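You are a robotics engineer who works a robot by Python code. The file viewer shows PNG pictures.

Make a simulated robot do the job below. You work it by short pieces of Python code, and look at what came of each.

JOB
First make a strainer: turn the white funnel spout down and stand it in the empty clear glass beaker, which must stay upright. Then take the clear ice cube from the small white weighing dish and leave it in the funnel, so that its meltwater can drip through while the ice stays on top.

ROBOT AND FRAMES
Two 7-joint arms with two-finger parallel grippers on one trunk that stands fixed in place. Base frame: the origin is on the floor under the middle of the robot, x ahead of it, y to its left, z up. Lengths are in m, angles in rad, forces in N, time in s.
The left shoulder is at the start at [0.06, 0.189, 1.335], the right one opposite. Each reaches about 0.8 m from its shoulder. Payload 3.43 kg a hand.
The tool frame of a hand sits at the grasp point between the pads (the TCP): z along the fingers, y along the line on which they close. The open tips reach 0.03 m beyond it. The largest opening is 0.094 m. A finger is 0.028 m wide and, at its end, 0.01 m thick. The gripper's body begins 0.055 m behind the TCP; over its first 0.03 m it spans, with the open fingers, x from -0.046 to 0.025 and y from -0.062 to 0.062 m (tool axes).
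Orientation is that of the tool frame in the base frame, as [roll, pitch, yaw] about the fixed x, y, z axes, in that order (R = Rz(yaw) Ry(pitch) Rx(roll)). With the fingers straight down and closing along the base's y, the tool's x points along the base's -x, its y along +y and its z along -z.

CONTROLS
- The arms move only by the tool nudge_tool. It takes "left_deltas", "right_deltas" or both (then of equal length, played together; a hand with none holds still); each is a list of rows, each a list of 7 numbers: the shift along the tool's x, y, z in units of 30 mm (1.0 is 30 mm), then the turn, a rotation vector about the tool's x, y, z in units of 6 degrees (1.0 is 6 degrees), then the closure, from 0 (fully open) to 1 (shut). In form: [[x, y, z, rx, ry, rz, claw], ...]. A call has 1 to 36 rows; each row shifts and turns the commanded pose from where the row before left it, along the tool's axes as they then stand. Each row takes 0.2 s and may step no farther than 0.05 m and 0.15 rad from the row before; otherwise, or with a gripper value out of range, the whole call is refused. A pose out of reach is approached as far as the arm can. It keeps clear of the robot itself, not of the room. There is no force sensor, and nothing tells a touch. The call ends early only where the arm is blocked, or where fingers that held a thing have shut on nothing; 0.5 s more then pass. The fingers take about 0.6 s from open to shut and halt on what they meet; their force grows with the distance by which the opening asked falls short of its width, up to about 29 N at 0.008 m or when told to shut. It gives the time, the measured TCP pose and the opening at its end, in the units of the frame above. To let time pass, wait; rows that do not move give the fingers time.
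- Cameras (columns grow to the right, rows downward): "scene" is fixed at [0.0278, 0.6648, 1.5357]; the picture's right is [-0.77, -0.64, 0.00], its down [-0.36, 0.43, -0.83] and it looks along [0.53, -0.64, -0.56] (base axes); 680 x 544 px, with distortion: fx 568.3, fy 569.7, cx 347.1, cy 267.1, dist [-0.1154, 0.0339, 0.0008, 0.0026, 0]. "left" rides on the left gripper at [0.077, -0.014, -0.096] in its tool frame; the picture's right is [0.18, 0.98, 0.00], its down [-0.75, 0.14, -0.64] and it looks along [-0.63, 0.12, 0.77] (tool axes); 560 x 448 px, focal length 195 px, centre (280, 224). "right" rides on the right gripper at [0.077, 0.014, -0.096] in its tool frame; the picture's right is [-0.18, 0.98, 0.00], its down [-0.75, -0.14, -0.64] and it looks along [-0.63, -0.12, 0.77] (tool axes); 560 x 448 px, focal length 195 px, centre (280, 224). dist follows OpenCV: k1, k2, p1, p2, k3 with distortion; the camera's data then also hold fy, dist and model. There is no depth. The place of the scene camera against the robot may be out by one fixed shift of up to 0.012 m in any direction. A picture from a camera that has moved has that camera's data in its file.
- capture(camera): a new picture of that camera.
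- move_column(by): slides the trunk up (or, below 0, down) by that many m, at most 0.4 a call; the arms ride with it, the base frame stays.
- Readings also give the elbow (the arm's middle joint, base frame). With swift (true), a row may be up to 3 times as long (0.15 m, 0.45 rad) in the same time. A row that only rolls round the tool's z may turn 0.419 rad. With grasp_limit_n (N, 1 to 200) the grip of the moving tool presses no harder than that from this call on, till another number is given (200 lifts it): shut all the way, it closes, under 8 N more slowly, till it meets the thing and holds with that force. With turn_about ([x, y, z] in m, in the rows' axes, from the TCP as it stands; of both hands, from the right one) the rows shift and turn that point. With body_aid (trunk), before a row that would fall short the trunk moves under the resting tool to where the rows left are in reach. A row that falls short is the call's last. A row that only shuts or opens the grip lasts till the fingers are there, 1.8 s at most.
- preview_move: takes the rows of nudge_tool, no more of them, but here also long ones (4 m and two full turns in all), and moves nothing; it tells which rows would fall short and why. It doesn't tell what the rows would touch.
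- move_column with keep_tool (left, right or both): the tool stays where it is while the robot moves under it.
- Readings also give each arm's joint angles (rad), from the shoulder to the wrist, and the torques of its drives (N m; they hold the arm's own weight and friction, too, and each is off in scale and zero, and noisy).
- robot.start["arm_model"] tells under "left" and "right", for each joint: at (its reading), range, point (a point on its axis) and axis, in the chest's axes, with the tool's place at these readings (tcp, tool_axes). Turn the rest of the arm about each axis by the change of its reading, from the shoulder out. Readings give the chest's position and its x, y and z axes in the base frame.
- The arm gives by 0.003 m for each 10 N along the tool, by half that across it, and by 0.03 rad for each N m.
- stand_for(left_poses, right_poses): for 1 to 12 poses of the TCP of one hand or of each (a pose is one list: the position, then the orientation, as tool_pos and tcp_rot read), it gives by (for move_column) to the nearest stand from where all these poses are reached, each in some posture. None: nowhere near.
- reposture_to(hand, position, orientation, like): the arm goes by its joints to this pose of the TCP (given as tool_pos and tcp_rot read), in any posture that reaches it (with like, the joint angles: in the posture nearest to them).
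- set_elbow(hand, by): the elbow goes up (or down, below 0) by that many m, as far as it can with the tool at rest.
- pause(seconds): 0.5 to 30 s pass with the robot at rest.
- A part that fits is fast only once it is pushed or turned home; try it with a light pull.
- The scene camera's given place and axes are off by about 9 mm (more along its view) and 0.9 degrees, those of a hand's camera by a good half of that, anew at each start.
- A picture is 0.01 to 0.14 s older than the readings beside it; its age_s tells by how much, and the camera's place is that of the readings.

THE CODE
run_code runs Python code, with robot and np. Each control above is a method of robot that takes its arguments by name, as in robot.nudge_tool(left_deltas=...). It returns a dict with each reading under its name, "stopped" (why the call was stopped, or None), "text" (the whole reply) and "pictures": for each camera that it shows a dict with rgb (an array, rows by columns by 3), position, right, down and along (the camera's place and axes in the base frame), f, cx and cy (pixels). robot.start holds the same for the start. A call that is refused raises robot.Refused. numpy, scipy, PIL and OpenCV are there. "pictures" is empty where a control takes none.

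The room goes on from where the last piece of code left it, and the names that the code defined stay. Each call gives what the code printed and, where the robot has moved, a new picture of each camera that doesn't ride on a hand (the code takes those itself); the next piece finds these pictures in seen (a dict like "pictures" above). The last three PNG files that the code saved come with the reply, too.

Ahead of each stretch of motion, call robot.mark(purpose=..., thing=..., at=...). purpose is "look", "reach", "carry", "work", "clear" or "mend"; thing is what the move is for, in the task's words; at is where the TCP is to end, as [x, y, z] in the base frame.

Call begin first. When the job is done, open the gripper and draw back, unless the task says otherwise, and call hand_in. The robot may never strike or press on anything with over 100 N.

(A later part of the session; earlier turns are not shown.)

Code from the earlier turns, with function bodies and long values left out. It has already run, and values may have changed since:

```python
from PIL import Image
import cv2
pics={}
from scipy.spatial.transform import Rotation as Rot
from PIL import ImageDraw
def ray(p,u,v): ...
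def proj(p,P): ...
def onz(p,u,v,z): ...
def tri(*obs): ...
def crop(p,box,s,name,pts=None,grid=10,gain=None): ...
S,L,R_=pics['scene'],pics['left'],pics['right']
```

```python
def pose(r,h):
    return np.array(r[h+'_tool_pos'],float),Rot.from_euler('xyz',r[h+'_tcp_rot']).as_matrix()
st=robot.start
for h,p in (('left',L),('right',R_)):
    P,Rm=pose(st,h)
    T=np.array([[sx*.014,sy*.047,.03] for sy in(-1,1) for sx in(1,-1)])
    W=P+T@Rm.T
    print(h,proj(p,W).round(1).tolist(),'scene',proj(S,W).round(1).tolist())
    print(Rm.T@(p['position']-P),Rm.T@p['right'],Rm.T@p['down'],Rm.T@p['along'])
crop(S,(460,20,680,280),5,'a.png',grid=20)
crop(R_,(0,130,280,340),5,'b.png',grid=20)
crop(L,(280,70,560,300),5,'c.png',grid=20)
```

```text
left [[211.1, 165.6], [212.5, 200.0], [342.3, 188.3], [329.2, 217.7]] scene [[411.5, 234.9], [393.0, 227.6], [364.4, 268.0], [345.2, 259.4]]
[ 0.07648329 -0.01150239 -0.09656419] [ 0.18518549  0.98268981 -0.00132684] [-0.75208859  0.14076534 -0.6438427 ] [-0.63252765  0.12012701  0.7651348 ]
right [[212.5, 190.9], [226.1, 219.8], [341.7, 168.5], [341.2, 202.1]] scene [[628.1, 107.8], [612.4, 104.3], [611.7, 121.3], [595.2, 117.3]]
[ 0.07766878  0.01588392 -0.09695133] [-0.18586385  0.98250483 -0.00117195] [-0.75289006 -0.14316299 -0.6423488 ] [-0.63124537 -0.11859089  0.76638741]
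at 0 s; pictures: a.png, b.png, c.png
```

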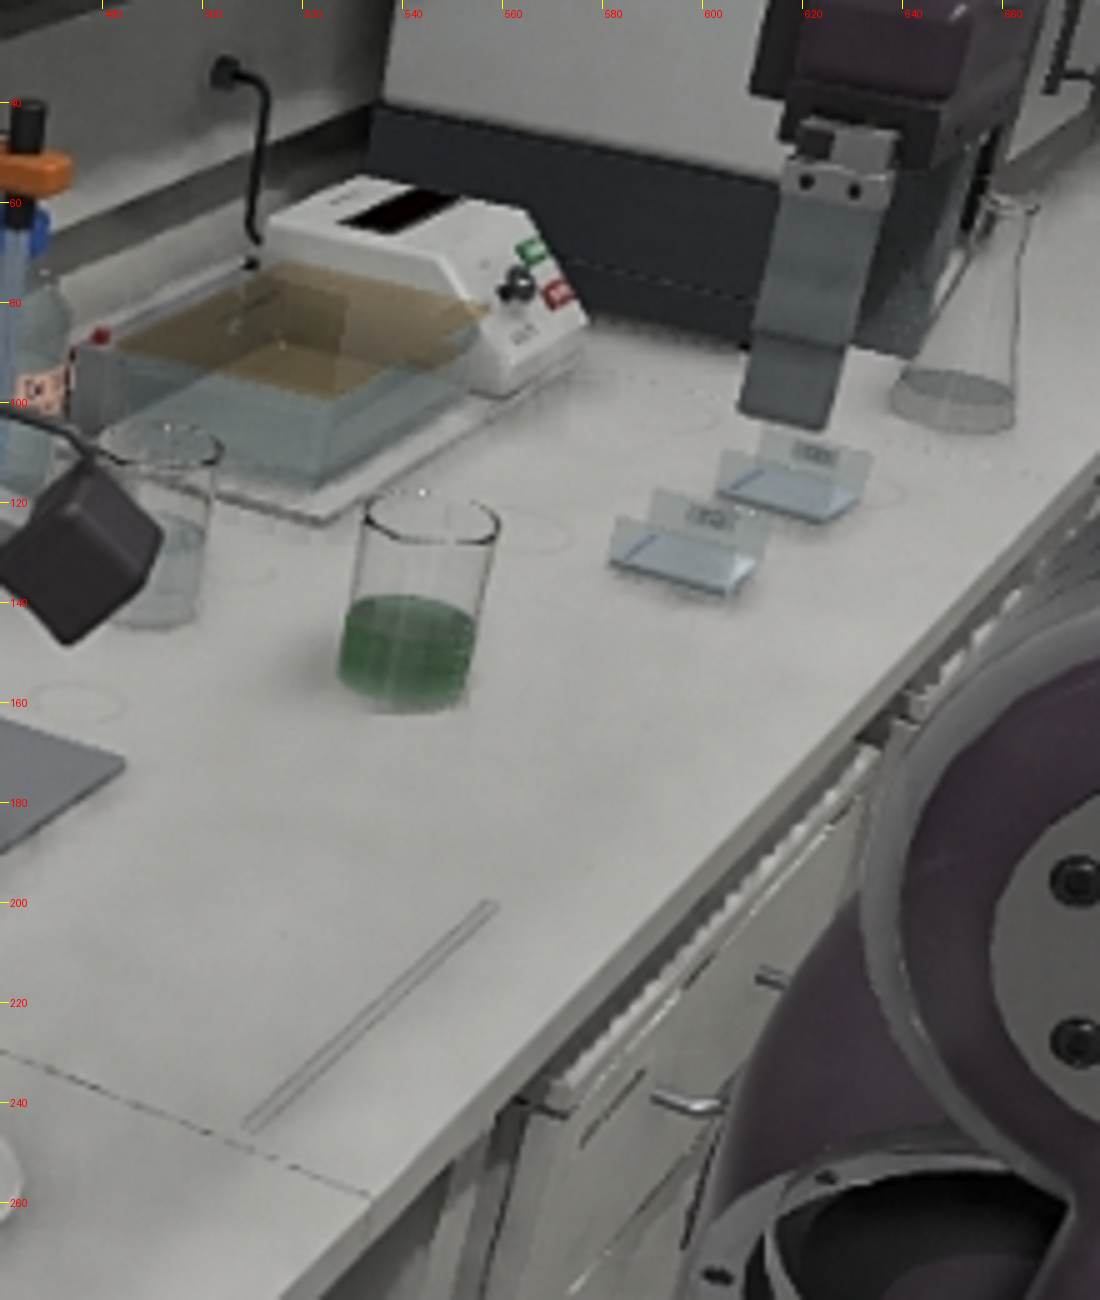

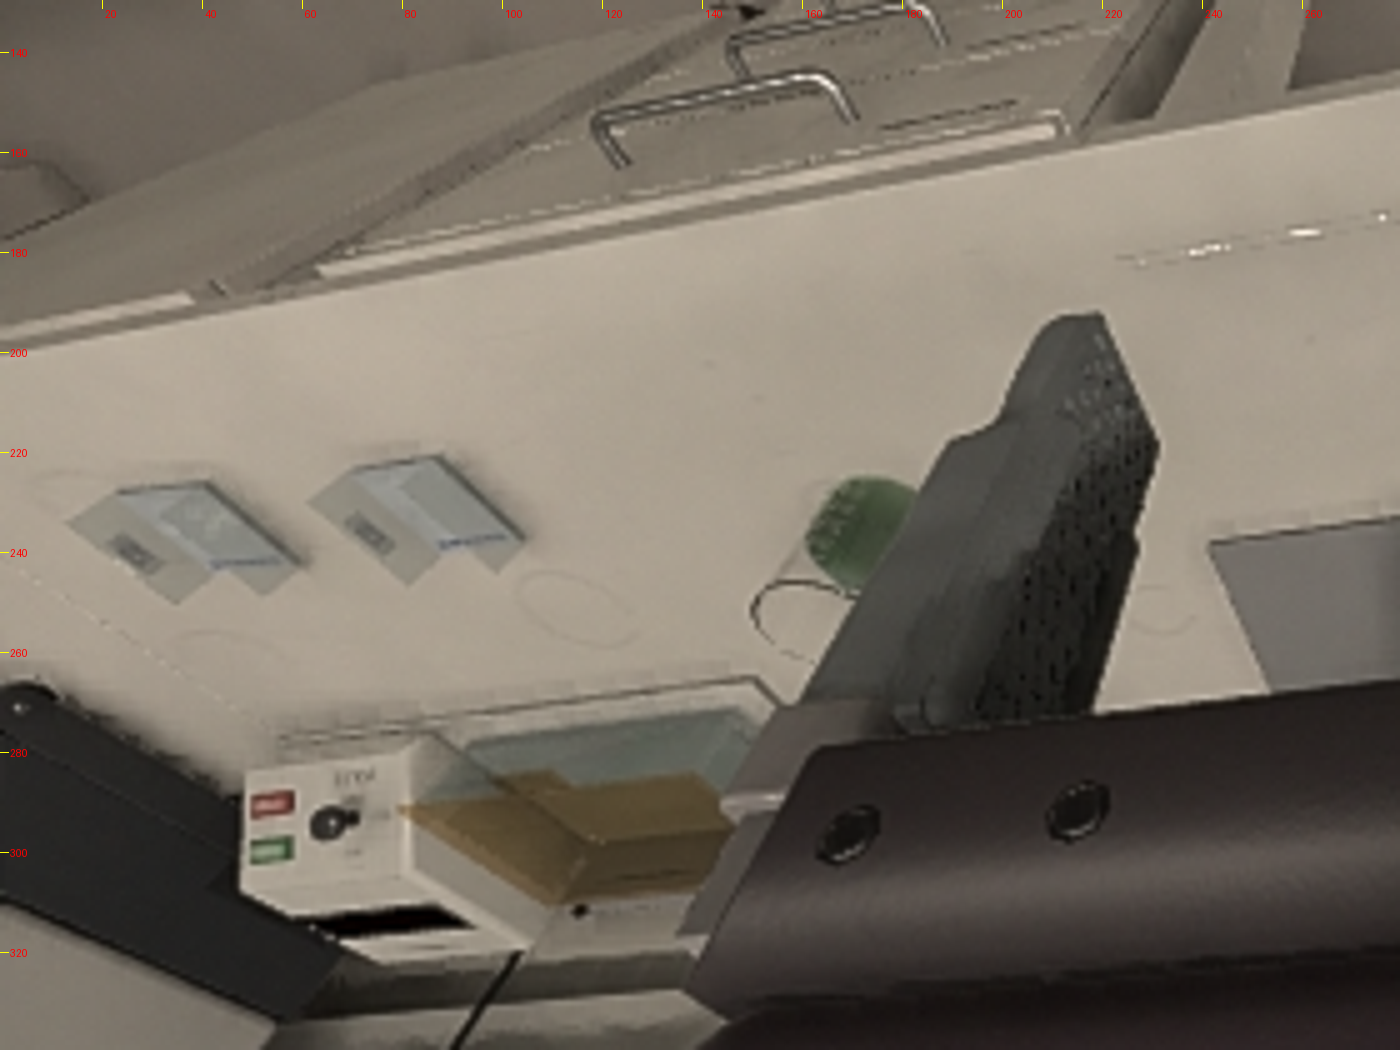

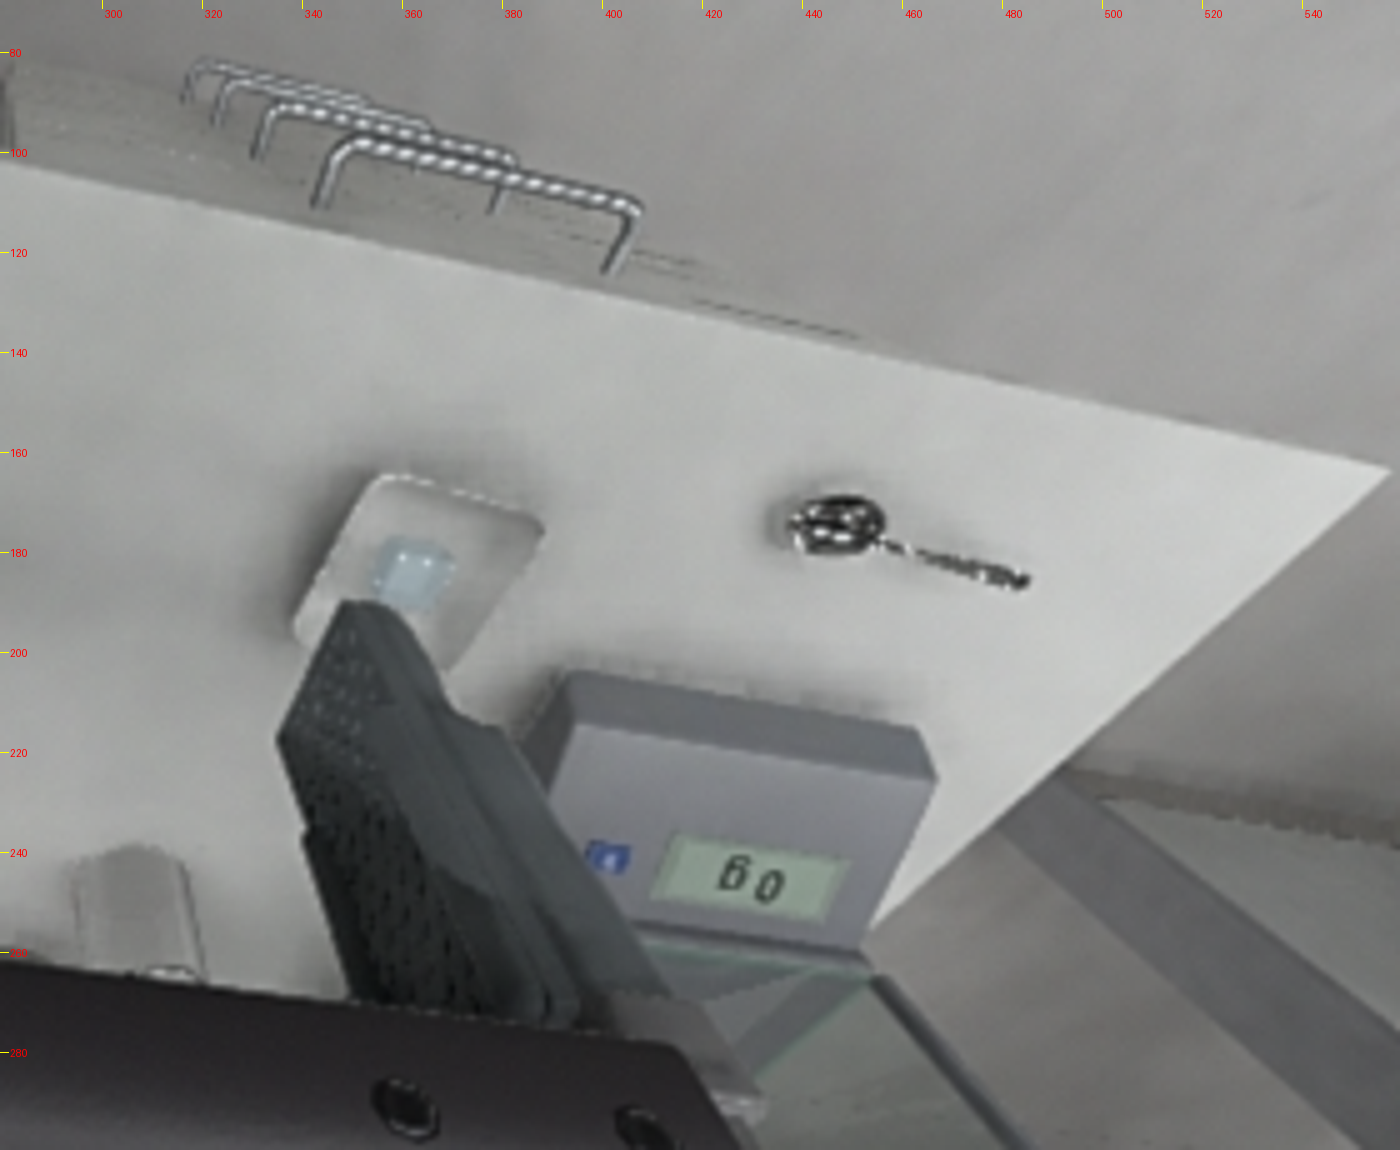

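```python
crop(S,(0,380,290,544),5,'a.png',grid=20)
crop(S,(110,130,230,370),5,'b.png',grid=20)
```

```text
at 0 s; pictures: a.png, b.png
```

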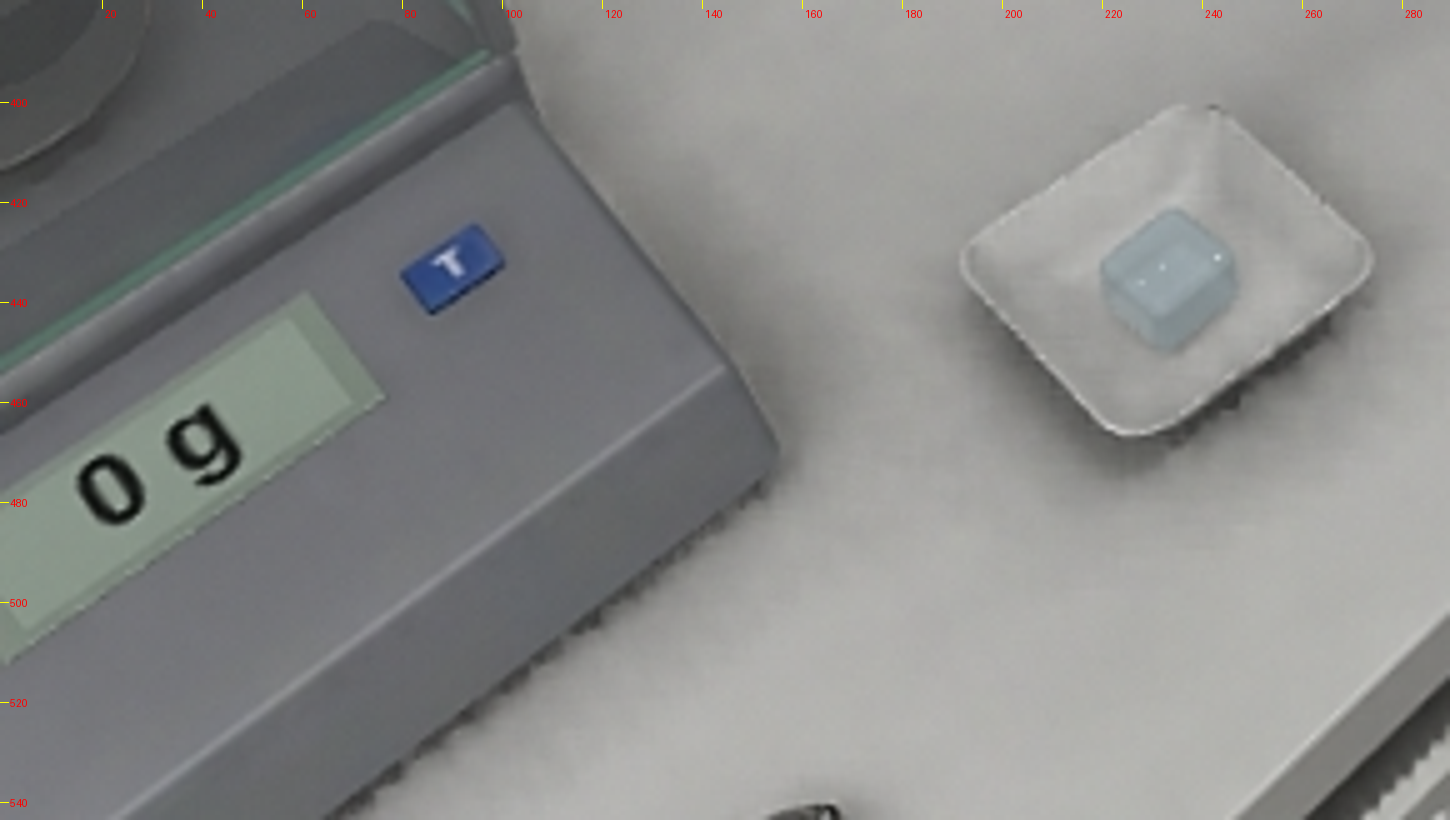

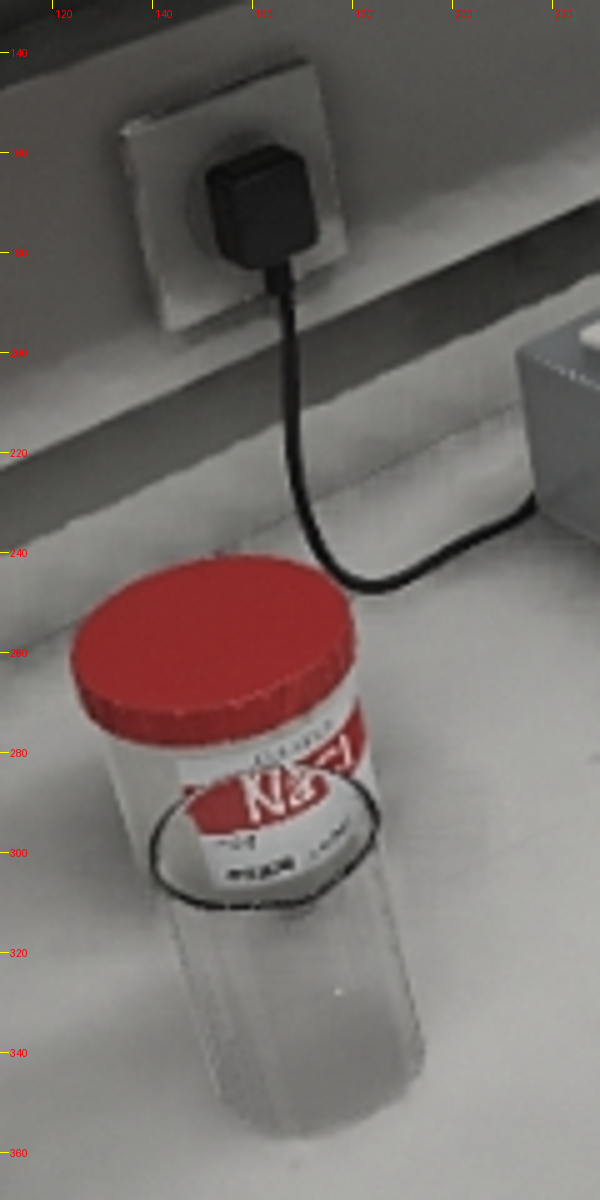

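```python
from scipy.optimize import least_squares
MOUNT={'left':np.array([0.077,-0.014,-0.096]),'right':np.array([0.077,0.014,-0.096])}
def camR(p):
    M=np.stack([p['right'],p['down'],p['along']],1); u,_,vt=np.linalg.svd(M); return u@vt
views={'S':('scene',S,None),'L':('left',L,pose(st,'left')),'R':('right',R_,pose(st,'right'))}
obs={ # name: {view:(u,v)}
'hp_t':dict(S=(303.9,243.1),R=(463.7,237.7)),
'hp_b':dict(S=(308.5,280.5),R=(447.1,217.1),L=(216.3,217.9)),
'wp':dict(S=(286.9,225.9),R=(454.7,254.9)),
'noz':dict(S=(293.3,125.5),L=(112.7,318.1)),
'cap':dict(S=(321.7,123.9),L=(85.9,308.5)),
'T_ring':dict(S=(259.9,308.7),L=(256.7,226.7),R=(481.7,214.1)),
'T_sa':dict(S=(383.1,325.5),L=(217.1,150.1),R=(470.9,159.1)),
'T_sb':dict(S=(384.5,332.9),L=(224.3,145.5),R=(481.9,151.5)),
'T_seam':dict(S=(533.9,258.9),R=(322,138.3)),
'mat':dict(S=(484.7,171.9),R=(241.3,238.5)),
'rod1':dict(S=(557.5,200.3),R=(223.5,181.9)),
'rod2':dict(S=(509.5,245.1),R=(319.5,166)),
'gb':dict(S=(566.1,69.5),R=(53.5,299.5)),
'rb':dict(S=(571.1,78.1),R=(53.7,290.1)),
'bk':dict(S=(509.7,72.3),R=(115.5,311.5)),
'tray':dict(S=(523.9,123.5),R=(150.5,265.5)),
'lab1':dict(S=(601.3,122.9),R=(73.5,236.1)),
'lab2':dict(S=(622.7,110.3),R=(26.3,240.1)),
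'T_ring3':dict(S=(563.5,125.5),R=(114.9,251.1)),
'so1':dict(S=(133.9,155.5),R=(497.5,331.5)),
'so2':dict(S=(171.9,142.3),R=(467.1,332.7)),
'lid':dict(S=(152.1,256.3),R=(515.7,268.8)),
'bT':dict(S=(89.9,432.5),L=(401.1,241.3)),
'b0':dict(S=(21.7,477.5),L=(433.3,246.9)),
'bd1':dict(S=(76.5,458.9),L=(413.7,235.9)),
'bd2':dict(S=(60.7,437.7),L=(408.9,249.3)),
'bc':dict(S=(144.9,452.7),L=(394.3,214.3)),
'ice':dict(S=(233.5,435.3),L=(362,184.5)),
'sg':dict(L=(48.5,221.3),R=(318.7,255.1)),
'sb':dict(L=(26.9,218.5),R=(304.5,256.9)),
'mat2':dict(L=(68.5,187.1),R=(327.1,226.9)),
'tip':dict(S=(439.3,199.5),L=(52,181.3)),
'tab':dict(S=(401,242.5),L=(120.5,186)),
}
# tool-fixed points: (view, toolpose, kind, uv)
PL0,PR0=pose(st,'left'),pose(st,'right')
tobs=[('L',PL0,'s0',(167.5,269.5)),('L',PL0,'s1',(228.5,276.1)),('L',PL0,'s2',(360.5,291.1)),('L',PL0,'s3',(409.3,296.8)),
('R',PR0,'s0',(169.1,296.1)),('R',PR0,'s1',(215.1,291.5)),('R',PR0,'s2',(339.5,278.7)),('R',PR0,'s3',(396.7,272.7)),
('S',PL0,'s3',(390.5,175.5)),('S',PL0,'s2',(400.7,169.3)),('S',PL0,'s1',(423.5,156.7)),('S',PL0,'s0',(432.5,151.9)),
('L',PL0,'f+-',(217.1,166.3)),('L',PL0,'f--',(218.3,199.1)),('L',PL0,'f++',(347.8,189.5)),('L',PL0,'f-+',(334.8,217)),
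('R',PR0,'f+-',(219.7,192.3)),('R',PR0,'f--',(231.5,217.9)),('R',PR0,'f++',(346,170.7)),('R',PR0,'f-+',(345.3,201)),
('S',PL0,'f+-',(422.5,218)),('S',PL0,'f--',(404.5,210.5)),('S',PL0,'o++',(371.1,254.5)),('S',PL0,'o-+',(351.5,246.5)),
('S',PR0,'o++',(624.7,105.1)),('S',PR0,'o-+',(607.1,101.9))]
edge={'S':[(533.9,258.9),(245.5,543.5),(289.5,502),(679,110)],'L':[(280,101.7),(557.5,163.3)],'R':[(322,138.3),(419,120.3),(0,200.3)]}
seam={'S':[(533.9,258.9),(443,223)],'L':[(35,127),(59,170)],'R':[(322,138.3),(326,225)]}
def toolpt(k,g):
    if k[0]=='s': return np.array([g[0],[-g[2],-g[3],g[3],g[2]][int(k[1])],g[1]])
    sx=1 if k[1]=='+' else -1; sy=1 if k[2]=='+' else -1
    return np.array([sx*g[4],sy*(0.047 if k[0]=='f' else 0.055),g[5]])
def corr(p,c,e=None):
    q=dict(p);Rc=camR(p)
    q['position']=p['position']+Rc@c[:3]+(0 if e is None else e[:3])
    Rn=Rc@Rot.from_rotvec(c[3:]+(0 if e is None else e[3:])).as_matrix()
    q['right'],q['down'],q['along']=Rn.T
    return q
def fproj(p,P):
    P=np.atleast_2d(P)-p['position']; z=P@p['along']; x=P@p['right']/z; y=P@p['down']/z
    if 'dist' in p:
        k1,k2,p1,p2,k3=p['dist'];r2=x*x+y*y;s=1+k1*r2+k2*r2*r2
        x,y=x*s+2*p1*x*y+p2*(r2+2*x*x),y*s+p1*(r2+2*y*y)+2*p2*x*y
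    return np.stack([x*p['f']+p['cx'],y*p.get('fy',p['f'])+p['cy']],1)
def BA(verbose=True):
    names=list(obs); vn=list(views)
    X0=[tri(*[(views[v][1],*uv) for v,uv in obs[n].items()])[0] for n in names]
    g0=np.array([0.025,-0.065,0.045,0.022,0.0135,0.03])
    x0=np.concatenate([np.zeros(18),g0,[0.92,0.33,0,-0.2,0],np.zeros(6*len(vn)),np.ravel(X0)])
    def unpack(x):
        C={'scene':x[:6],'left':x[6:12],'right':x[12:18]}
        E=x[29:29+6*len(vn)].reshape(-1,6)
        cams={v:corr(views[v][1],C[views[v][0]],E[i]) for i,v in enumerate(vn)}
        return C,E,cams,x[18:24],x[24:29],x[29+6*len(vn):].reshape(-1,3)
    def res(x,show=False):
        C,E,cams,g,t,X=unpack(x);r=[]
        r+=list(C['scene'][:3]/0.010)+list(C['scene'][3:]/0.011)
        for h in('left','right'): r+=list(C[h][:3]/0.004)+list(C[h][3:]/0.007)
        for e in E: r+=list(e[:3]/0.001)+list(e[3:]/0.002)
        r+=[(g[0]-0.025)/0.001,(g[4]-0.0135)/0.001,(g[5]-0.03)/0.001]
        for n,P in zip(names,X):
            for v,uv in obs[n].items():
                e=fproj(cams[v],P)[0]-uv; r+=list(e/0.7)
                if show and np.hypot(*e)>1.2: print(n,v,e.round(1))
            if n[:2]=='T_': r.append((P[2]-t[0])/0.0005)
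        for v,(P,Rm),k,uv in tobs:
            e=fproj(cams[v],P+Rm@toolpt(k,g))[0]-uv; r+=list(e/(1.5 if views[v][0]=='scene' else 2.0))
            if show and np.hypot(*e)>1.2: print(k,v,e.round(1))
        for v in edge:
            for uv in edge[v]:
                P=onz(cams[v],*uv,t[0]); r.append((P[0]-t[1]-t[2]*P[1])/0.002)
            for uv in seam[v]:
                P=onz(cams[v],*uv,t[0]); r.append((P[1]-t[3]-t[4]*P[0])/0.002)
        return np.array(r)
    s=least_squares(res,x0,loss='soft_l1',x_scale=0.01)
    res(s.x,verbose)
    C,E,cams,g,t,X=unpack(s.x)
    sd=np.sqrt(np.diag(np.linalg.inv(s.jac.T@s.jac)))
    print('cost',s.cost,'C',{k:v.round(4) for k,v in C.items()},'g',g.round(4),'t',t.round(4),'sd table',sd[24].round(4))
    return C,cams,t,dict(zip(names,X))
C,cams,tb,X=BA()
for n in X: print(n,X[n].round(4))
```

```text
cost 11.297181697778306 C {'scene': array([-0.0045,  0.0028,  0.0061, -0.0249, -0.0115, -0.0028]), 'left': array([-0.0033,  0.0004, -0.0005,  0.0008, -0.0036, -0.0044]), 'right': array([-0.0037, -0.0004, -0.0029, -0.0049, -0.0019,  0.0006])} g [ 0.0248 -0.063   0.0382  0.0209  0.0134  0.0301] t [ 8.970e-01  3.419e-01  1.500e-03 -2.674e-01  2.000e-04] sd table 0.0019
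hp_t [0.6346 0.0744 0.9828]
hp_b [0.6255 0.0768 0.9065]
wp [0.687  0.0641 0.9937]
noz [ 0.8827 -0.1565  1.0689]
cap [ 0.8472 -0.2091  1.0654]
T_ring [0.6434 0.1824 0.897 ]
T_sa [0.4527 0.0787 0.897 ]
T_sb [0.4386 0.0939 0.8973]
T_seam [ 0.3416 -0.2675  0.897 ]
mat [ 0.6028 -0.5402  0.9012]
rod1 [ 0.4014 -0.5226  0.8997]
rod2 [ 0.402  -0.2775  0.8998]
gb [ 0.7131 -1.3047  0.9741]
rb [ 0.69   -1.3053  0.9487]
bk [ 0.8541 -1.1598  0.9663]
tray [ 0.6734 -0.9127  0.9017]
lab1 [ 0.4833 -1.0404  0.9167]
lab2 [ 0.4701 -1.2015  0.9165]
T_ring3 [ 0.5809 -0.9908  0.8971]
so1 [0.9373 0.1986 1.1095]
so2 [0.9366 0.1156 1.1071]
lid [0.8018 0.2772 0.9884]
bT [0.5688 0.5382 0.96  ]
b0 [0.5716 0.6297 0.9595]
bd1 [0.5545 0.5688 0.9496]
bd2 [0.5861 0.5687 0.9641]
bc [0.5131 0.5002 0.9309]
ice [0.4611 0.3989 0.9128]
sg [ 0.6752 -0.3028  0.9481]
sb [ 0.675  -0.3475  0.9485]
mat2 [ 0.6043 -0.2656  0.899 ]
tip [ 0.5006 -0.1493  1.0227]
tab [ 0.576  -0.1427  0.9002]
at 0 s; pictures: none, as the robot has not moved
```

```python
def circ(P):
    P=np.array(P)[:,:2];A=np.c_[2*P,np.ones(len(P))];s=np.linalg.lstsq(A,(P**2).sum(1),rcond=None)[0];r=np.sqrt(s[2]+s[0]**2+s[1]**2)
    return s[:2].round(4),round(r,4),(np.linalg.norm(P-s[:2],axis=1)-r).round(4)
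fS=[(405.3,253),(408,260),(415,265.5),(425,269),(437,270.2),(450,268.7),(459,264),(464,257)]
fL=[(71,132),(76,126),(86,123.6),(100,126),(112,132.5),(124,143.5),(132,155),(134.5,165),(132,174),(125,178.5)]
fR=[(366,174),(378,172),(386,174.5),(391,180),(392.5,187),(391,193)]
zt=tb[0]
for v,pp in (('S',fS),('L',fL),('R',fR)): print(v,circ([onz(cams[v],*uv,zt+.002) for uv in pp]))
print(circ([onz(cams[v],*uv,zt+.002) for v,pp in (('S',fS),('L',fL),('R',fR)) for uv in pp]))
print('neck',tri((cams['S'],437.6,223.5),(cams['L'],78,168)))
bS=[(140,301),(142,293.5),(148,287.5),(157,283.2),(168,281.8),(178,284),(184,289),(185,294),(182,301),(175,307),(160,310.8),(150,310.5),(143,307)]
for z in (0.97,0.98,0.99,1.0): print(z,circ([onz(cams['S'],*uv,z) for uv in bS])[:2], circ([onz(cams['R'],*uv,z) for uv in [(559,238),(552,242),(547,246),(546.5,248),(549,250.3),(554,251)]])[:2],onz(cams['R'],546.5,248,z).round(3),onz(cams['L'],314,262.5,z).round(3))
bb=[(153.5,349),(158,354),(167,357),(177,355.5),(187,350),(193,345),(194.5,339)]
print(circ([onz(cams['S'],*uv,zt) for uv in bb]))
print(circ([onz(cams['R'],*uv,zt) for uv in [(515.5,225),(518,220),(524,216),(531,212.5),(538,211),(544,212)]]))
print(circ([onz(cams['L'],*uv,zt) for uv in [(294,243),(299,240),(306,238.3),(312,240),(316,243)]]))
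print('dish',[onz(cams['S'],*uv,zt+.02).round(3) for uv in [(191.5,431),(238,400),(274,431),(225,466.5)]])
print('ice top',[onz(cams['S'],*uv,zt+.025).round(3) for uv in [(219.5,433),(234,421),(246.5,431),(232,443)]])
```

```text
S (array([ 0.5035, -0.1545]), np.float64(0.058), array([-0.001 ,  0.0005,  0.001 ,  0.0003, -0.0008, -0.0003, -0.0007,
        0.0009]))
L (array([ 0.5029, -0.1534]), np.float64(0.0581), array([-0.    , -0.0001, -0.0003,  0.0006,  0.0003, -0.0007,  0.0001,
       -0.    ,  0.0002, -0.    ]))
R (array([ 0.5037, -0.1511]), np.float64(0.059), array([-0.0002,  0.0004,  0.0001, -0.0004, -0.    ,  0.0002]))
(array([ 0.5027, -0.1527]), np.float64(0.0579), array([-0.0014, -0.0006, -0.0006, -0.0015, -0.0026, -0.0017, -0.0014,
        0.0011,  0.0006,  0.0003, -0.0001,  0.0005, -0.0001, -0.0012,
       -0.0005, -0.0005, -0.    ,  0.    , -0.0004,  0.001 ,  0.0014,
        0.0016,  0.0026,  0.0031]))
neck (array([ 0.49937309, -0.14798346,  0.97245289]), [0.0007146375235228859, 0.000714637523522838])
0.97 (array([0.7178, 0.3185]), np.float64(0.0372)) (array([0.7229, 0.3673]), np.float64(0.0332)) [0.738 0.338 0.97 ] [0.676 0.346 0.97 ]
0.98 (array([0.7056, 0.3247]), np.float64(0.0366)) (array([0.709, 0.349]), np.float64(0.0324)) [0.724 0.32  0.98 ] [0.664 0.341 0.98 ]
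0.99 (array([0.6934, 0.3309]), np.float64(0.0359)) (array([0.6951, 0.3307]), np.float64(0.0315)) [0.71  0.303 0.99 ] [0.653 0.336 0.99 ]
1.0 (array([0.6812, 0.3371]), np.float64(0.0352)) (array([0.6812, 0.3123]), np.float64(0.0306)) [0.695 0.285 1.   ] [0.641 0.332 1.   ]
(array([0.6902, 0.3331]), np.float64(0.0341), array([-0.0002, -0.0001,  0.0009, -0.    , -0.0015,  0.0007,  0.0002]))
(array([0.6927, 0.3332]), np.float64(0.0341), array([-0.0005,  0.0011, -0.0009,  0.0002, -0.0003,  0.0003]))
(array([0.6983, 0.3333]), np.float64(0.0373), array([ 0.0004, -0.0009,  0.0009, -0.0005,  0.0001]))
dish [array([0.506, 0.434, 0.917]), array([0.5  , 0.356, 0.917]), array([0.422, 0.36 , 0.917]), array([0.429, 0.44 , 0.917])]
ice top [array([0.471, 0.413, 0.922]), array([0.472, 0.387, 0.922]), array([0.447, 0.387, 0.922]), array([0.446, 0.412, 0.922])]
at 0 s; pictures: none, as the robot has not moved
```

```python
AM=st['arm_model']
def FK(h,q,chest=None,allp=False):
    m=AM[h];ch=np.array(st['chest position'] if chest is None else chest)
    Rr=np.eye(3);t=np.zeros(3);pts=[]
    for i in range(7):
        p=np.array(m['point'][i]);pts.append(Rr@p+t+ch)
        Ri=Rot.from_rotvec(np.array(m['axis'][i])*(q[i]-m['at'][i])).as_matrix()
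        t=t+Rr@(p-Ri@p);Rr=Rr@Ri
    P=Rr@np.array(m['tcp'])+t+ch;Rm=Rr@np.array(m['tool_axes']).T
    return (P,Rm,np.array(pts)) if allp else (P,Rm)
def IK(h,P,Rm,q0,chest=None):
    lo,hi=np.array(AM[h]['range']).T;q0=np.clip(q0,lo+1e-3,hi-1e-3)
    def f(q):
        p,r=FK(h,q,chest);return np.r_[(p-P)*100,Rot.from_matrix(r@Rm.T).as_rotvec()*30,(q-q0)*0.05]
    s=least_squares(f,q0,bounds=(lo,hi));return s.x,np.linalg.norm(f(s.x)[:6])
D=np.radians
R0=np.diag([-1.,1,-1])
def ori(yaw,beta,roll=0):
    return Rot.from_euler('z',D(yaw)).as_matrix()@Rot.from_euler('y',-D(beta)).as_matrix()@R0@Rot.from_euler('z',D(roll)).as_matrix()
def eul(Rm): return Rot.from_matrix(Rm).as_euler('xyz').tolist()
np.set_printoptions(suppress=True,precision=4)
G=np.array([0.502,-0.152,0.995])
for yaw in (0,15,30):
    Rg=ori(yaw,60);Pg=G-0.012*Rg[:,2]
    print('grasp',yaw,IK('right',Pg,Rg,[0,.6,.6,1.8,0,-.8,0]))
    print('pre',yaw,IK('right',Pg-0.07*Rg[:,2],Rg,[0,.6,.6,1.8,0,-.8,0]))
for yaw in (45,60):
  for roll in (180,-180,160,-160):
    Rh=ori(yaw,88,roll);print('hand',yaw,roll,IK('right',np.array([0.48,0.06,1.08]),Rh,[-.3,.6,.6,1.8,0,-1.2,D(roll)*.9]))
AL=D(35.5)
def pinchR(a,u):
    z=-(a*np.cos(AL)+u*np.sin(AL));y=-(u*np.cos(AL)-a*np.sin(AL));return np.stack([np.cross(y,z),y,z],1)
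for az in (-120,-135,-150):
    u=np.array([np.cos(D(az)),np.sin(D(az)),0]);Rl=pinchR(np.array([0,0,1.]),u)
    for zz in (1.026,1.14):
        P=np.array([0.692,0.332,zz])+0.057*u-0.01*Rl[:,2]
        print('place',az,zz,IK('left',P,Rl,[0,.8,.5,1,0.5,.5,0]))
for yaw in(-30,-45): print('Lh',IK('left',np.array([0.49,0.07,1.205]),ori(yaw,0),AM['left']['at']),IK('left',np.array([0.49,0.07,1.27]),ori(yaw,0),AM['left']['at']))
print('ice',IK('left',np.array([0.46,0.399,0.935]),ori(0,0),AM['left']['at']))
for b in (20,25,30): print('drop',b,IK('left',np.array([0.683,0.33,1.02]),ori(13,b),[0,.8,.5,1,0,.5,0]))
# balance case corner
print([onz(cams['S'],102,390,z).round(3) for z in (0.98,0.99)],[onz(cams['S'],49,247,z).round(3) for z in (1.15,1.2,1.25)],[onz(cams['S'],80,305,z).round(3) for z in (1.05,1.08,1.1)])
```

```text
grasp 0 (array([-0.1428,  0.9143,  0.7941,  1.6399,  0.1298, -1.251 ,  0.031 ]), np.float64(0.00010110257296925365))
pre 0 (array([-0.1865,  0.7287,  0.9351,  1.8409,  0.1632, -1.4041,  0.067 ]), np.float64(0.00012658457830408833))
grasp 15 (array([ 0.0464,  0.921 ,  0.7804,  1.6356, -0.2824, -1.2335, -0.0619]), np.float64(0.00010353254937762413))
pre 15 (array([ 0.1368,  0.7376,  0.9125,  1.8348, -0.3506, -1.3665, -0.1333]), np.float64(0.00013060449066807717))
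grasp 30 (array([ 0.2027,  0.9647,  0.6965,  1.6092, -0.6839, -1.1447, -0.093 ]), np.float64(0.00015135016924888964))
pre 30 (array([ 0.369 ,  0.7975,  0.7804,  1.7975, -0.8086, -1.2013, -0.1939]), np.float64(0.00017631376621117043))
hand 45 180 (array([-0.3482,  1.4996, -0.2141,  2.0983, -0.4519, -1.7562,  3.002 ]), np.float64(1.2366722986888325))
hand 45 -180 (array([-0.3503,  0.5994,  1.6581,  0.6079, -0.4647, -1.2861, -3.002 ]), np.float64(0.6288236128511614))
hand 45 160 (array([-0.3605,  1.0215,  0.6971,  1.526 , -0.4255, -1.6293,  2.7509]), np.float64(0.0001162831210988695))
hand 45 -160 (array([-0.3605,  1.0047,  0.7292,  1.5022, -0.4254, -1.6216, -2.8307]), np.float64(0.00012268647785338782))
hand 60 180 (array([-0.2218,  1.4952, -0.2144,  2.0059, -0.8173, -1.6372,  3.002 ]), np.float64(1.3694907301150199))
hand 60 -180 (array([-0.2205,  0.7909,  1.2256,  0.9386, -0.8405, -1.4102, -3.002 ]), np.float64(0.00047913103562164565))
hand 60 160 (array([-0.2205,  1.0777,  0.6022,  1.4734, -0.8267, -1.5436,  2.7849]), np.float64(0.00017541212230547955))
hand 60 -160 (array([-0.2205,  1.0526,  0.6524,  1.4361, -0.827 , -1.5354, -2.7912]), np.float64(0.00016352967739285393))
place -120 1.026 (array([-0.0268,  1.2419,  0.416 ,  0.5646, -0.8164,  0.7766,  0.0618]), np.float64(0.0002064071864316897))
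place -120 1.14 (array([-0.0269,  0.9516,  0.4182,  0.7413, -0.7428,  0.8559, -0.0456]), np.float64(0.0001569069934353518))
place -135 1.026 (array([ 0.0285,  0.9843,  0.7653,  0.5712, -0.9125,  0.5287, -0.0749]), np.float64(0.00032996885827486024))
place -135 1.14 (array([ 0.0284,  0.7245,  0.6445,  0.8526, -0.7935,  0.5942, -0.2154]), np.float64(0.0002352017121268555))
place -150 1.026 (array([ 0.1091,  0.8293,  0.9996,  0.5269, -0.8615,  0.3137, -0.3903]), np.float64(0.0004330165898787935))
place -150 1.14 (array([ 0.109 ,  0.5926,  0.7589,  0.9376, -0.7258,  0.3607, -0.534 ]), np.float64(0.0002769786426441794))
Lh (array([-0.2701,  0.5858,  0.148 ,  1.5537, -0.0001,  0.8549, -0.2533]), np.float64(0.00016083848613821227)) (array([-0.2701,  0.646 , -0.2148,  1.726 , -0.0001,  0.9599, -0.2533]), np.float64(0.9569854127514776))
Lh (array([-0.2701,  0.5859,  0.148 ,  1.5537, -0.0001,  0.8549, -0.5151]), np.float64(0.00016980152186950456)) (array([-0.2701,  0.646 , -0.2148,  1.7259, -0.0001,  0.9599, -0.5151]), np.float64(0.9575465912067925))
ice (array([ 0.4832,  1.2174,  0.2377,  1.2696, -0.0016,  0.4176, -0.4817]), np.float64(0.0002601607504907381))
drop 20 (array([ 0.2219,  1.4644,  0.1114,  0.511 , -0.0034,  0.7065,  0.0072]), np.float64(0.0005500224333619814))
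drop 25 (array([ 0.2217,  1.3296,  0.2558,  0.6085, -0.0054,  0.5122,  0.0092]), np.float64(0.0002516778295999323))
drop 30 (array([ 0.2216,  1.2425,  0.3573,  0.6762, -0.0092,  0.3428,  0.0131]), np.float64(0.00013511834128463542))
[array([0.601, 0.495, 0.98 ]), array([0.591, 0.498, 0.99 ])] [array([0.695, 0.467, 1.15 ]), array([0.608, 0.493, 1.2  ]), array([0.521, 0.519, 1.25 ])] [array([0.692, 0.455, 1.05 ]), array([0.651, 0.468, 1.08 ]), array([0.624, 0.477, 1.1  ])]
at 0 s; pictures: none, as the robot has not moved
```

```python
Rg=ori(10,60);Pg=G-0.012*Rg[:,2];Ppre=Pg-0.06*Rg[:,2]
qpre,e=IK('right',Ppre,Rg,[0,.6,.6,1.8,0,-.8,0]);print(qpre,e,Ppre)
q0=np.array(st['right_joint angles'])
for s in np.linspace(0,1,11):
    P,Rm=FK('right',q0+(qpre-q0)*s);print(round(s,1),P,Rm[:,2],'cam',P+Rm@[0.107,0.014,-0.1])
print(robot.stand_for(right_poses=[list(Ppre)+eul(Rg),list(Pg)+eul(Rg),[0.47,0.02,1.06]+eul(ori(30,95,165))]))
```

```text
[ 0.0249  0.7549  0.9142  1.8125 -0.1759 -1.3805 -0.0669] 0.00011453082535714139 [ 0.4406 -0.1628  1.031 ]
0.0 [ 0.2694 -0.3452  1.255 ] [-0.0002  0.0005 -1.    ] cam [ 0.1624 -0.3312  1.355 ]
0.1 [ 0.307  -0.3526  1.2252] [ 0.0822 -0.0635 -0.9946] cam [ 0.192  -0.3346  1.315 ]
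0.2 [ 0.3434 -0.3526  1.1957] [ 0.1746 -0.1108 -0.9784] cam [ 0.2202 -0.3331  1.2737]
0.3 [ 0.3771 -0.3454  1.1669] [ 0.274  -0.1389 -0.9516] cam [ 0.2463 -0.3266  1.2316]
0.4 [ 0.4067 -0.3311  1.1394] [ 0.3765 -0.1469 -0.9147] cam [ 0.2694 -0.3151  1.1896]
0.5 [ 0.431  -0.3107  1.1138] [ 0.4783 -0.1346 -0.8678] cam [ 0.2885 -0.299   1.1487]
0.6 [ 0.4486 -0.2852  1.0904] [ 0.5753 -0.1033 -0.8114] cam [ 0.3029 -0.2787  1.1095]
0.7 [ 0.4588 -0.2559  1.07  ] [ 0.6639 -0.0555 -0.7458] cam [ 0.3117 -0.2549  1.073 ]
0.8 [ 0.4609 -0.2246  1.0529] [ 0.7409  0.0056 -0.6716] cam [ 0.3144 -0.2286  1.0402]
0.9 [ 0.4548 -0.193   1.0398] [ 0.8043  0.0758 -0.5894] cam [ 0.3106 -0.201   1.0117]
1.0 [ 0.4406 -0.1628  1.031 ] [ 0.8529  0.1504 -0.5   ] cam [ 0.3002 -0.1734  0.9883]
{'stopped': None, 'text': 'by: 0.0', 'by': 0.0, 'pictures': {}}
at 0 s; pictures: scene
```

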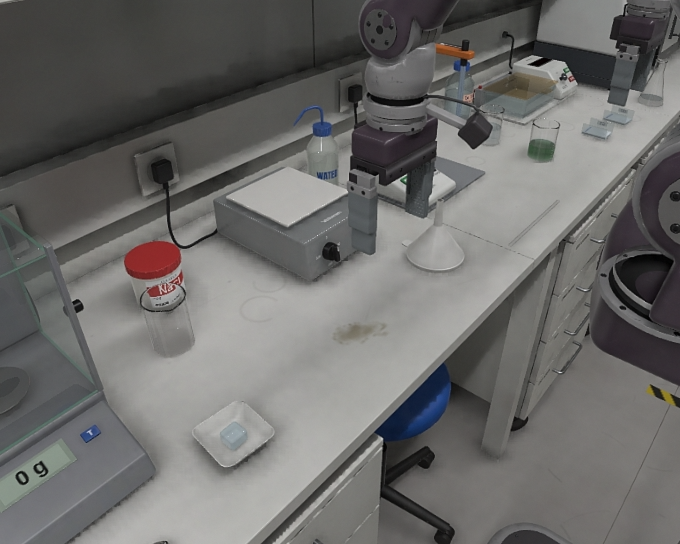

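```python
Ppre=Pg-0.08*Rg[:,2]
qpre,e=IK('right',Ppre,Rg,[0,.6,.6,1.9,0,-.8,0]);print(qpre,e,Ppre)
def show(r):
    for k in ['t','stopped','left_tool_pos','left_tcp_rot','left_width','left_joint angles','right_tool_pos','right_tcp_rot','right_width','right_joint angles','chest position']: print(k,r.get(k))
def snap(c,name=None,s=2):
    p=robot.capture(camera=c)['pictures'][c]
    if name:
        im=Image.fromarray(p['rgb']); im.resize((im.width*s,im.height*s),Image.LANCZOS).save(name)
    return p
robot.mark(purpose='reach',thing='white funnel',at=Pg.tolist())
r1=robot.reposture_to(hand='right',position=Ppre.tolist(),orientation=eul(Rg),like=qpre.tolist());show(r1)
R1=snap('right','a.png');L1=snap('left','b.png');S1=snap('scene')
```

```text
[ 0.0431  0.7287  0.9177  1.8918 -0.1902 -1.4349 -0.0839] 0.00012740675407016874 [ 0.4235 -0.1658  1.041 ]
t 3.0
stopped None
left_tool_pos [0.3639, 0.1972, 1.2061]
left_tcp_rot [-3.141, -0.003, 3.141]
left_width 0.0939
left_joint angles [0.03, 0.236, 0.148, 2.197, 0.0, 0.56, -0.03]
right_tool_pos [0.4239, -0.1661, 1.0403]
right_tcp_rot [3.135, 1.045, -2.975]
right_width 0.0941
right_joint angles [0.044, 0.716, 0.934, 1.885, -0.192, -1.431, -0.082]
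chest position [0.0022, 0.0006, 1.3342]
at 3 s; pictures: scene, a.png, b.png
```

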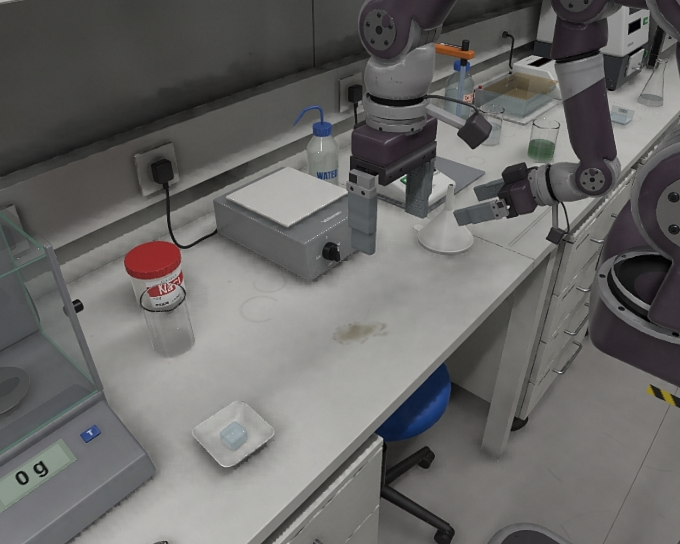

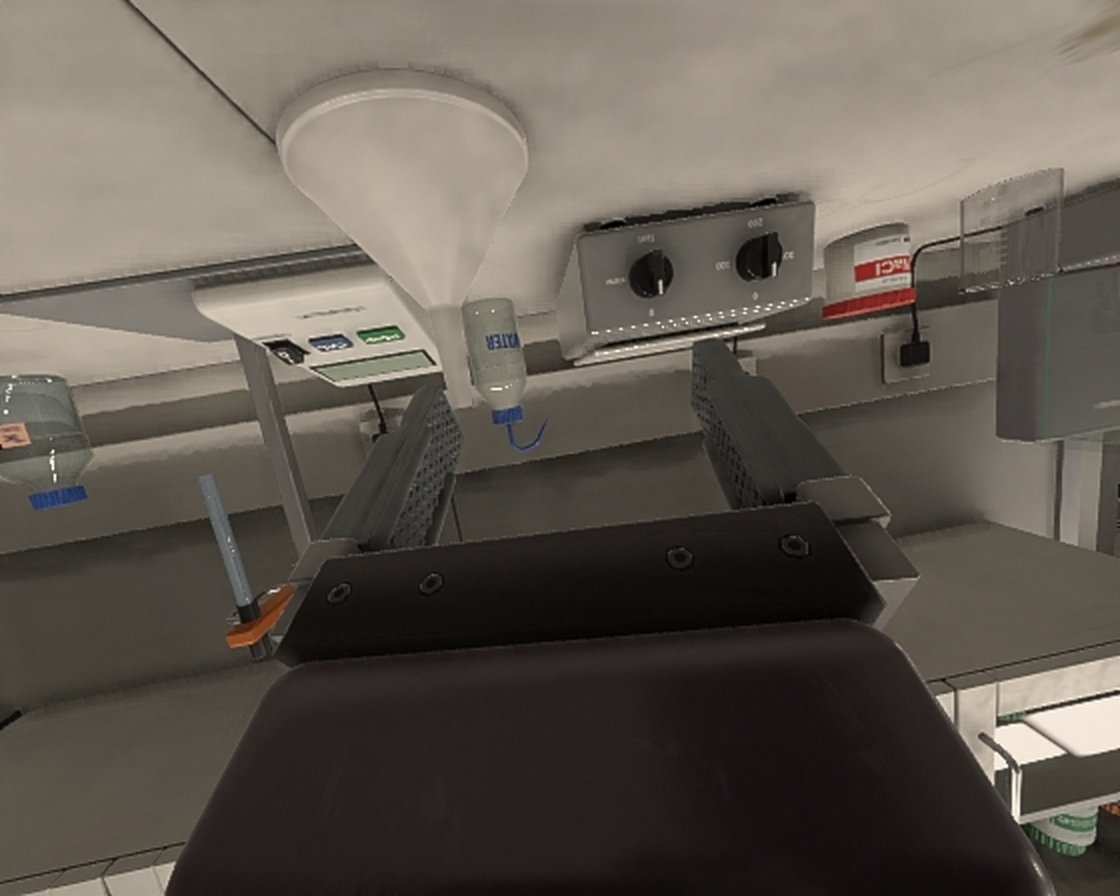

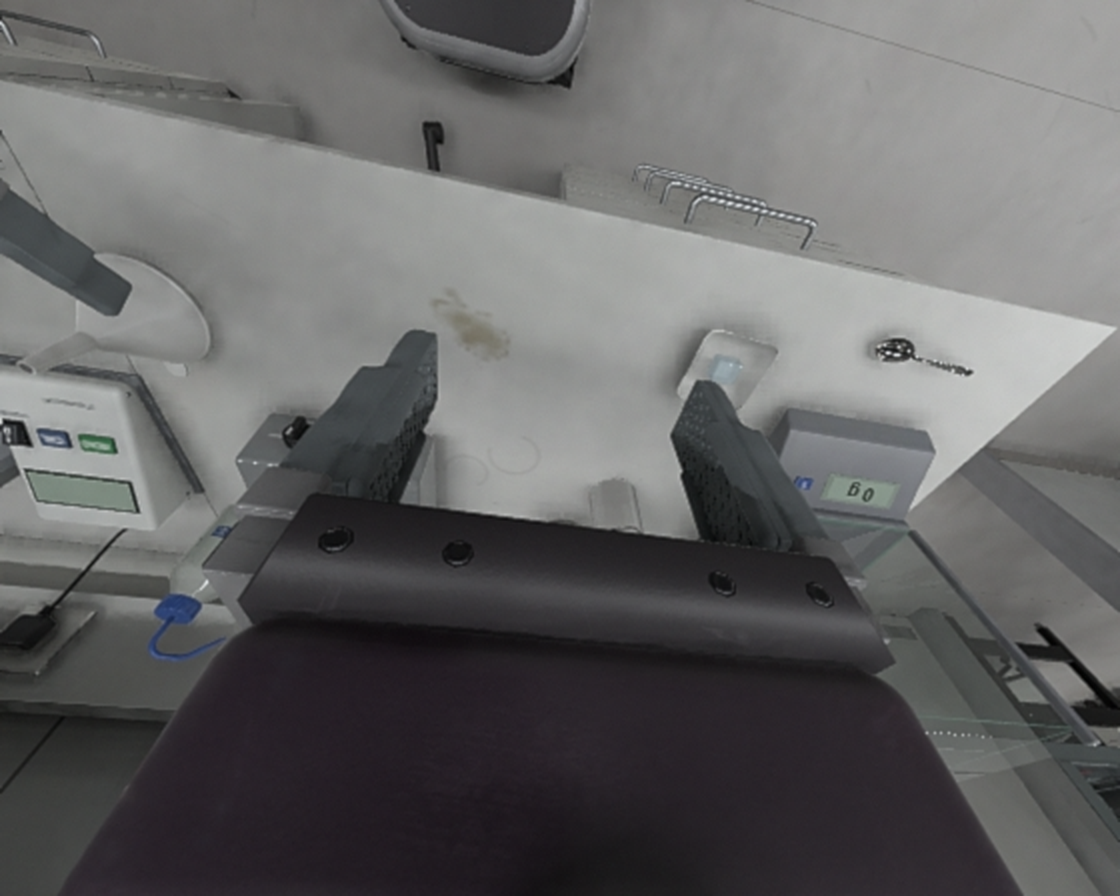

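```python
print(r1['text'])
crop(S1,(400,170,500,270),10,'a.png',gain=2)
crop(R1,(125,20,285,235),6,'b.png',gain=2)
crop(L1,(0,110,115,200),9,'c.png',gain=2)
```

```text
t: 3.0
left_tool_pos: [0.3639, 0.1972, 1.2061]
left_tcp_rot: [-3.141, -0.003, 3.141]
left_width: 0.0939
left_joint angles: [0.03, 0.236, 0.148, 2.197, 0.0, 0.56, -0.03]
left_joint torques: [-0.06, -10.46, -5.74, -3.47, -0.05, 0.07, 0.09]
left_elbow: [0.1892, 0.193, 1.6209]
right_tool_pos: [0.4239, -0.1661, 1.0403]
right_tcp_rot: [3.135, 1.045, -2.975]
right_width: 0.0941
right_joint angles: [0.044, 0.716, 0.934, 1.885, -0.192, -1.431, -0.082]
right_joint torques: [0.66, -11.21, -4.63, 0.59, -0.08, -1.04, 0.0]
right_elbow: [0.3209, -0.202, 1.4061]
trunk travel left (down, up): [-0.907, 0.083]
chest position: [0.0022, 0.0006, 1.3342]
chest axes: [[1.0, 0.0, -0.0015], [0.0, 1.0, 0.0], [0.0015, 0.0, 1.0]]
at 3 s; pictures: a.png, b.png, c.png
```

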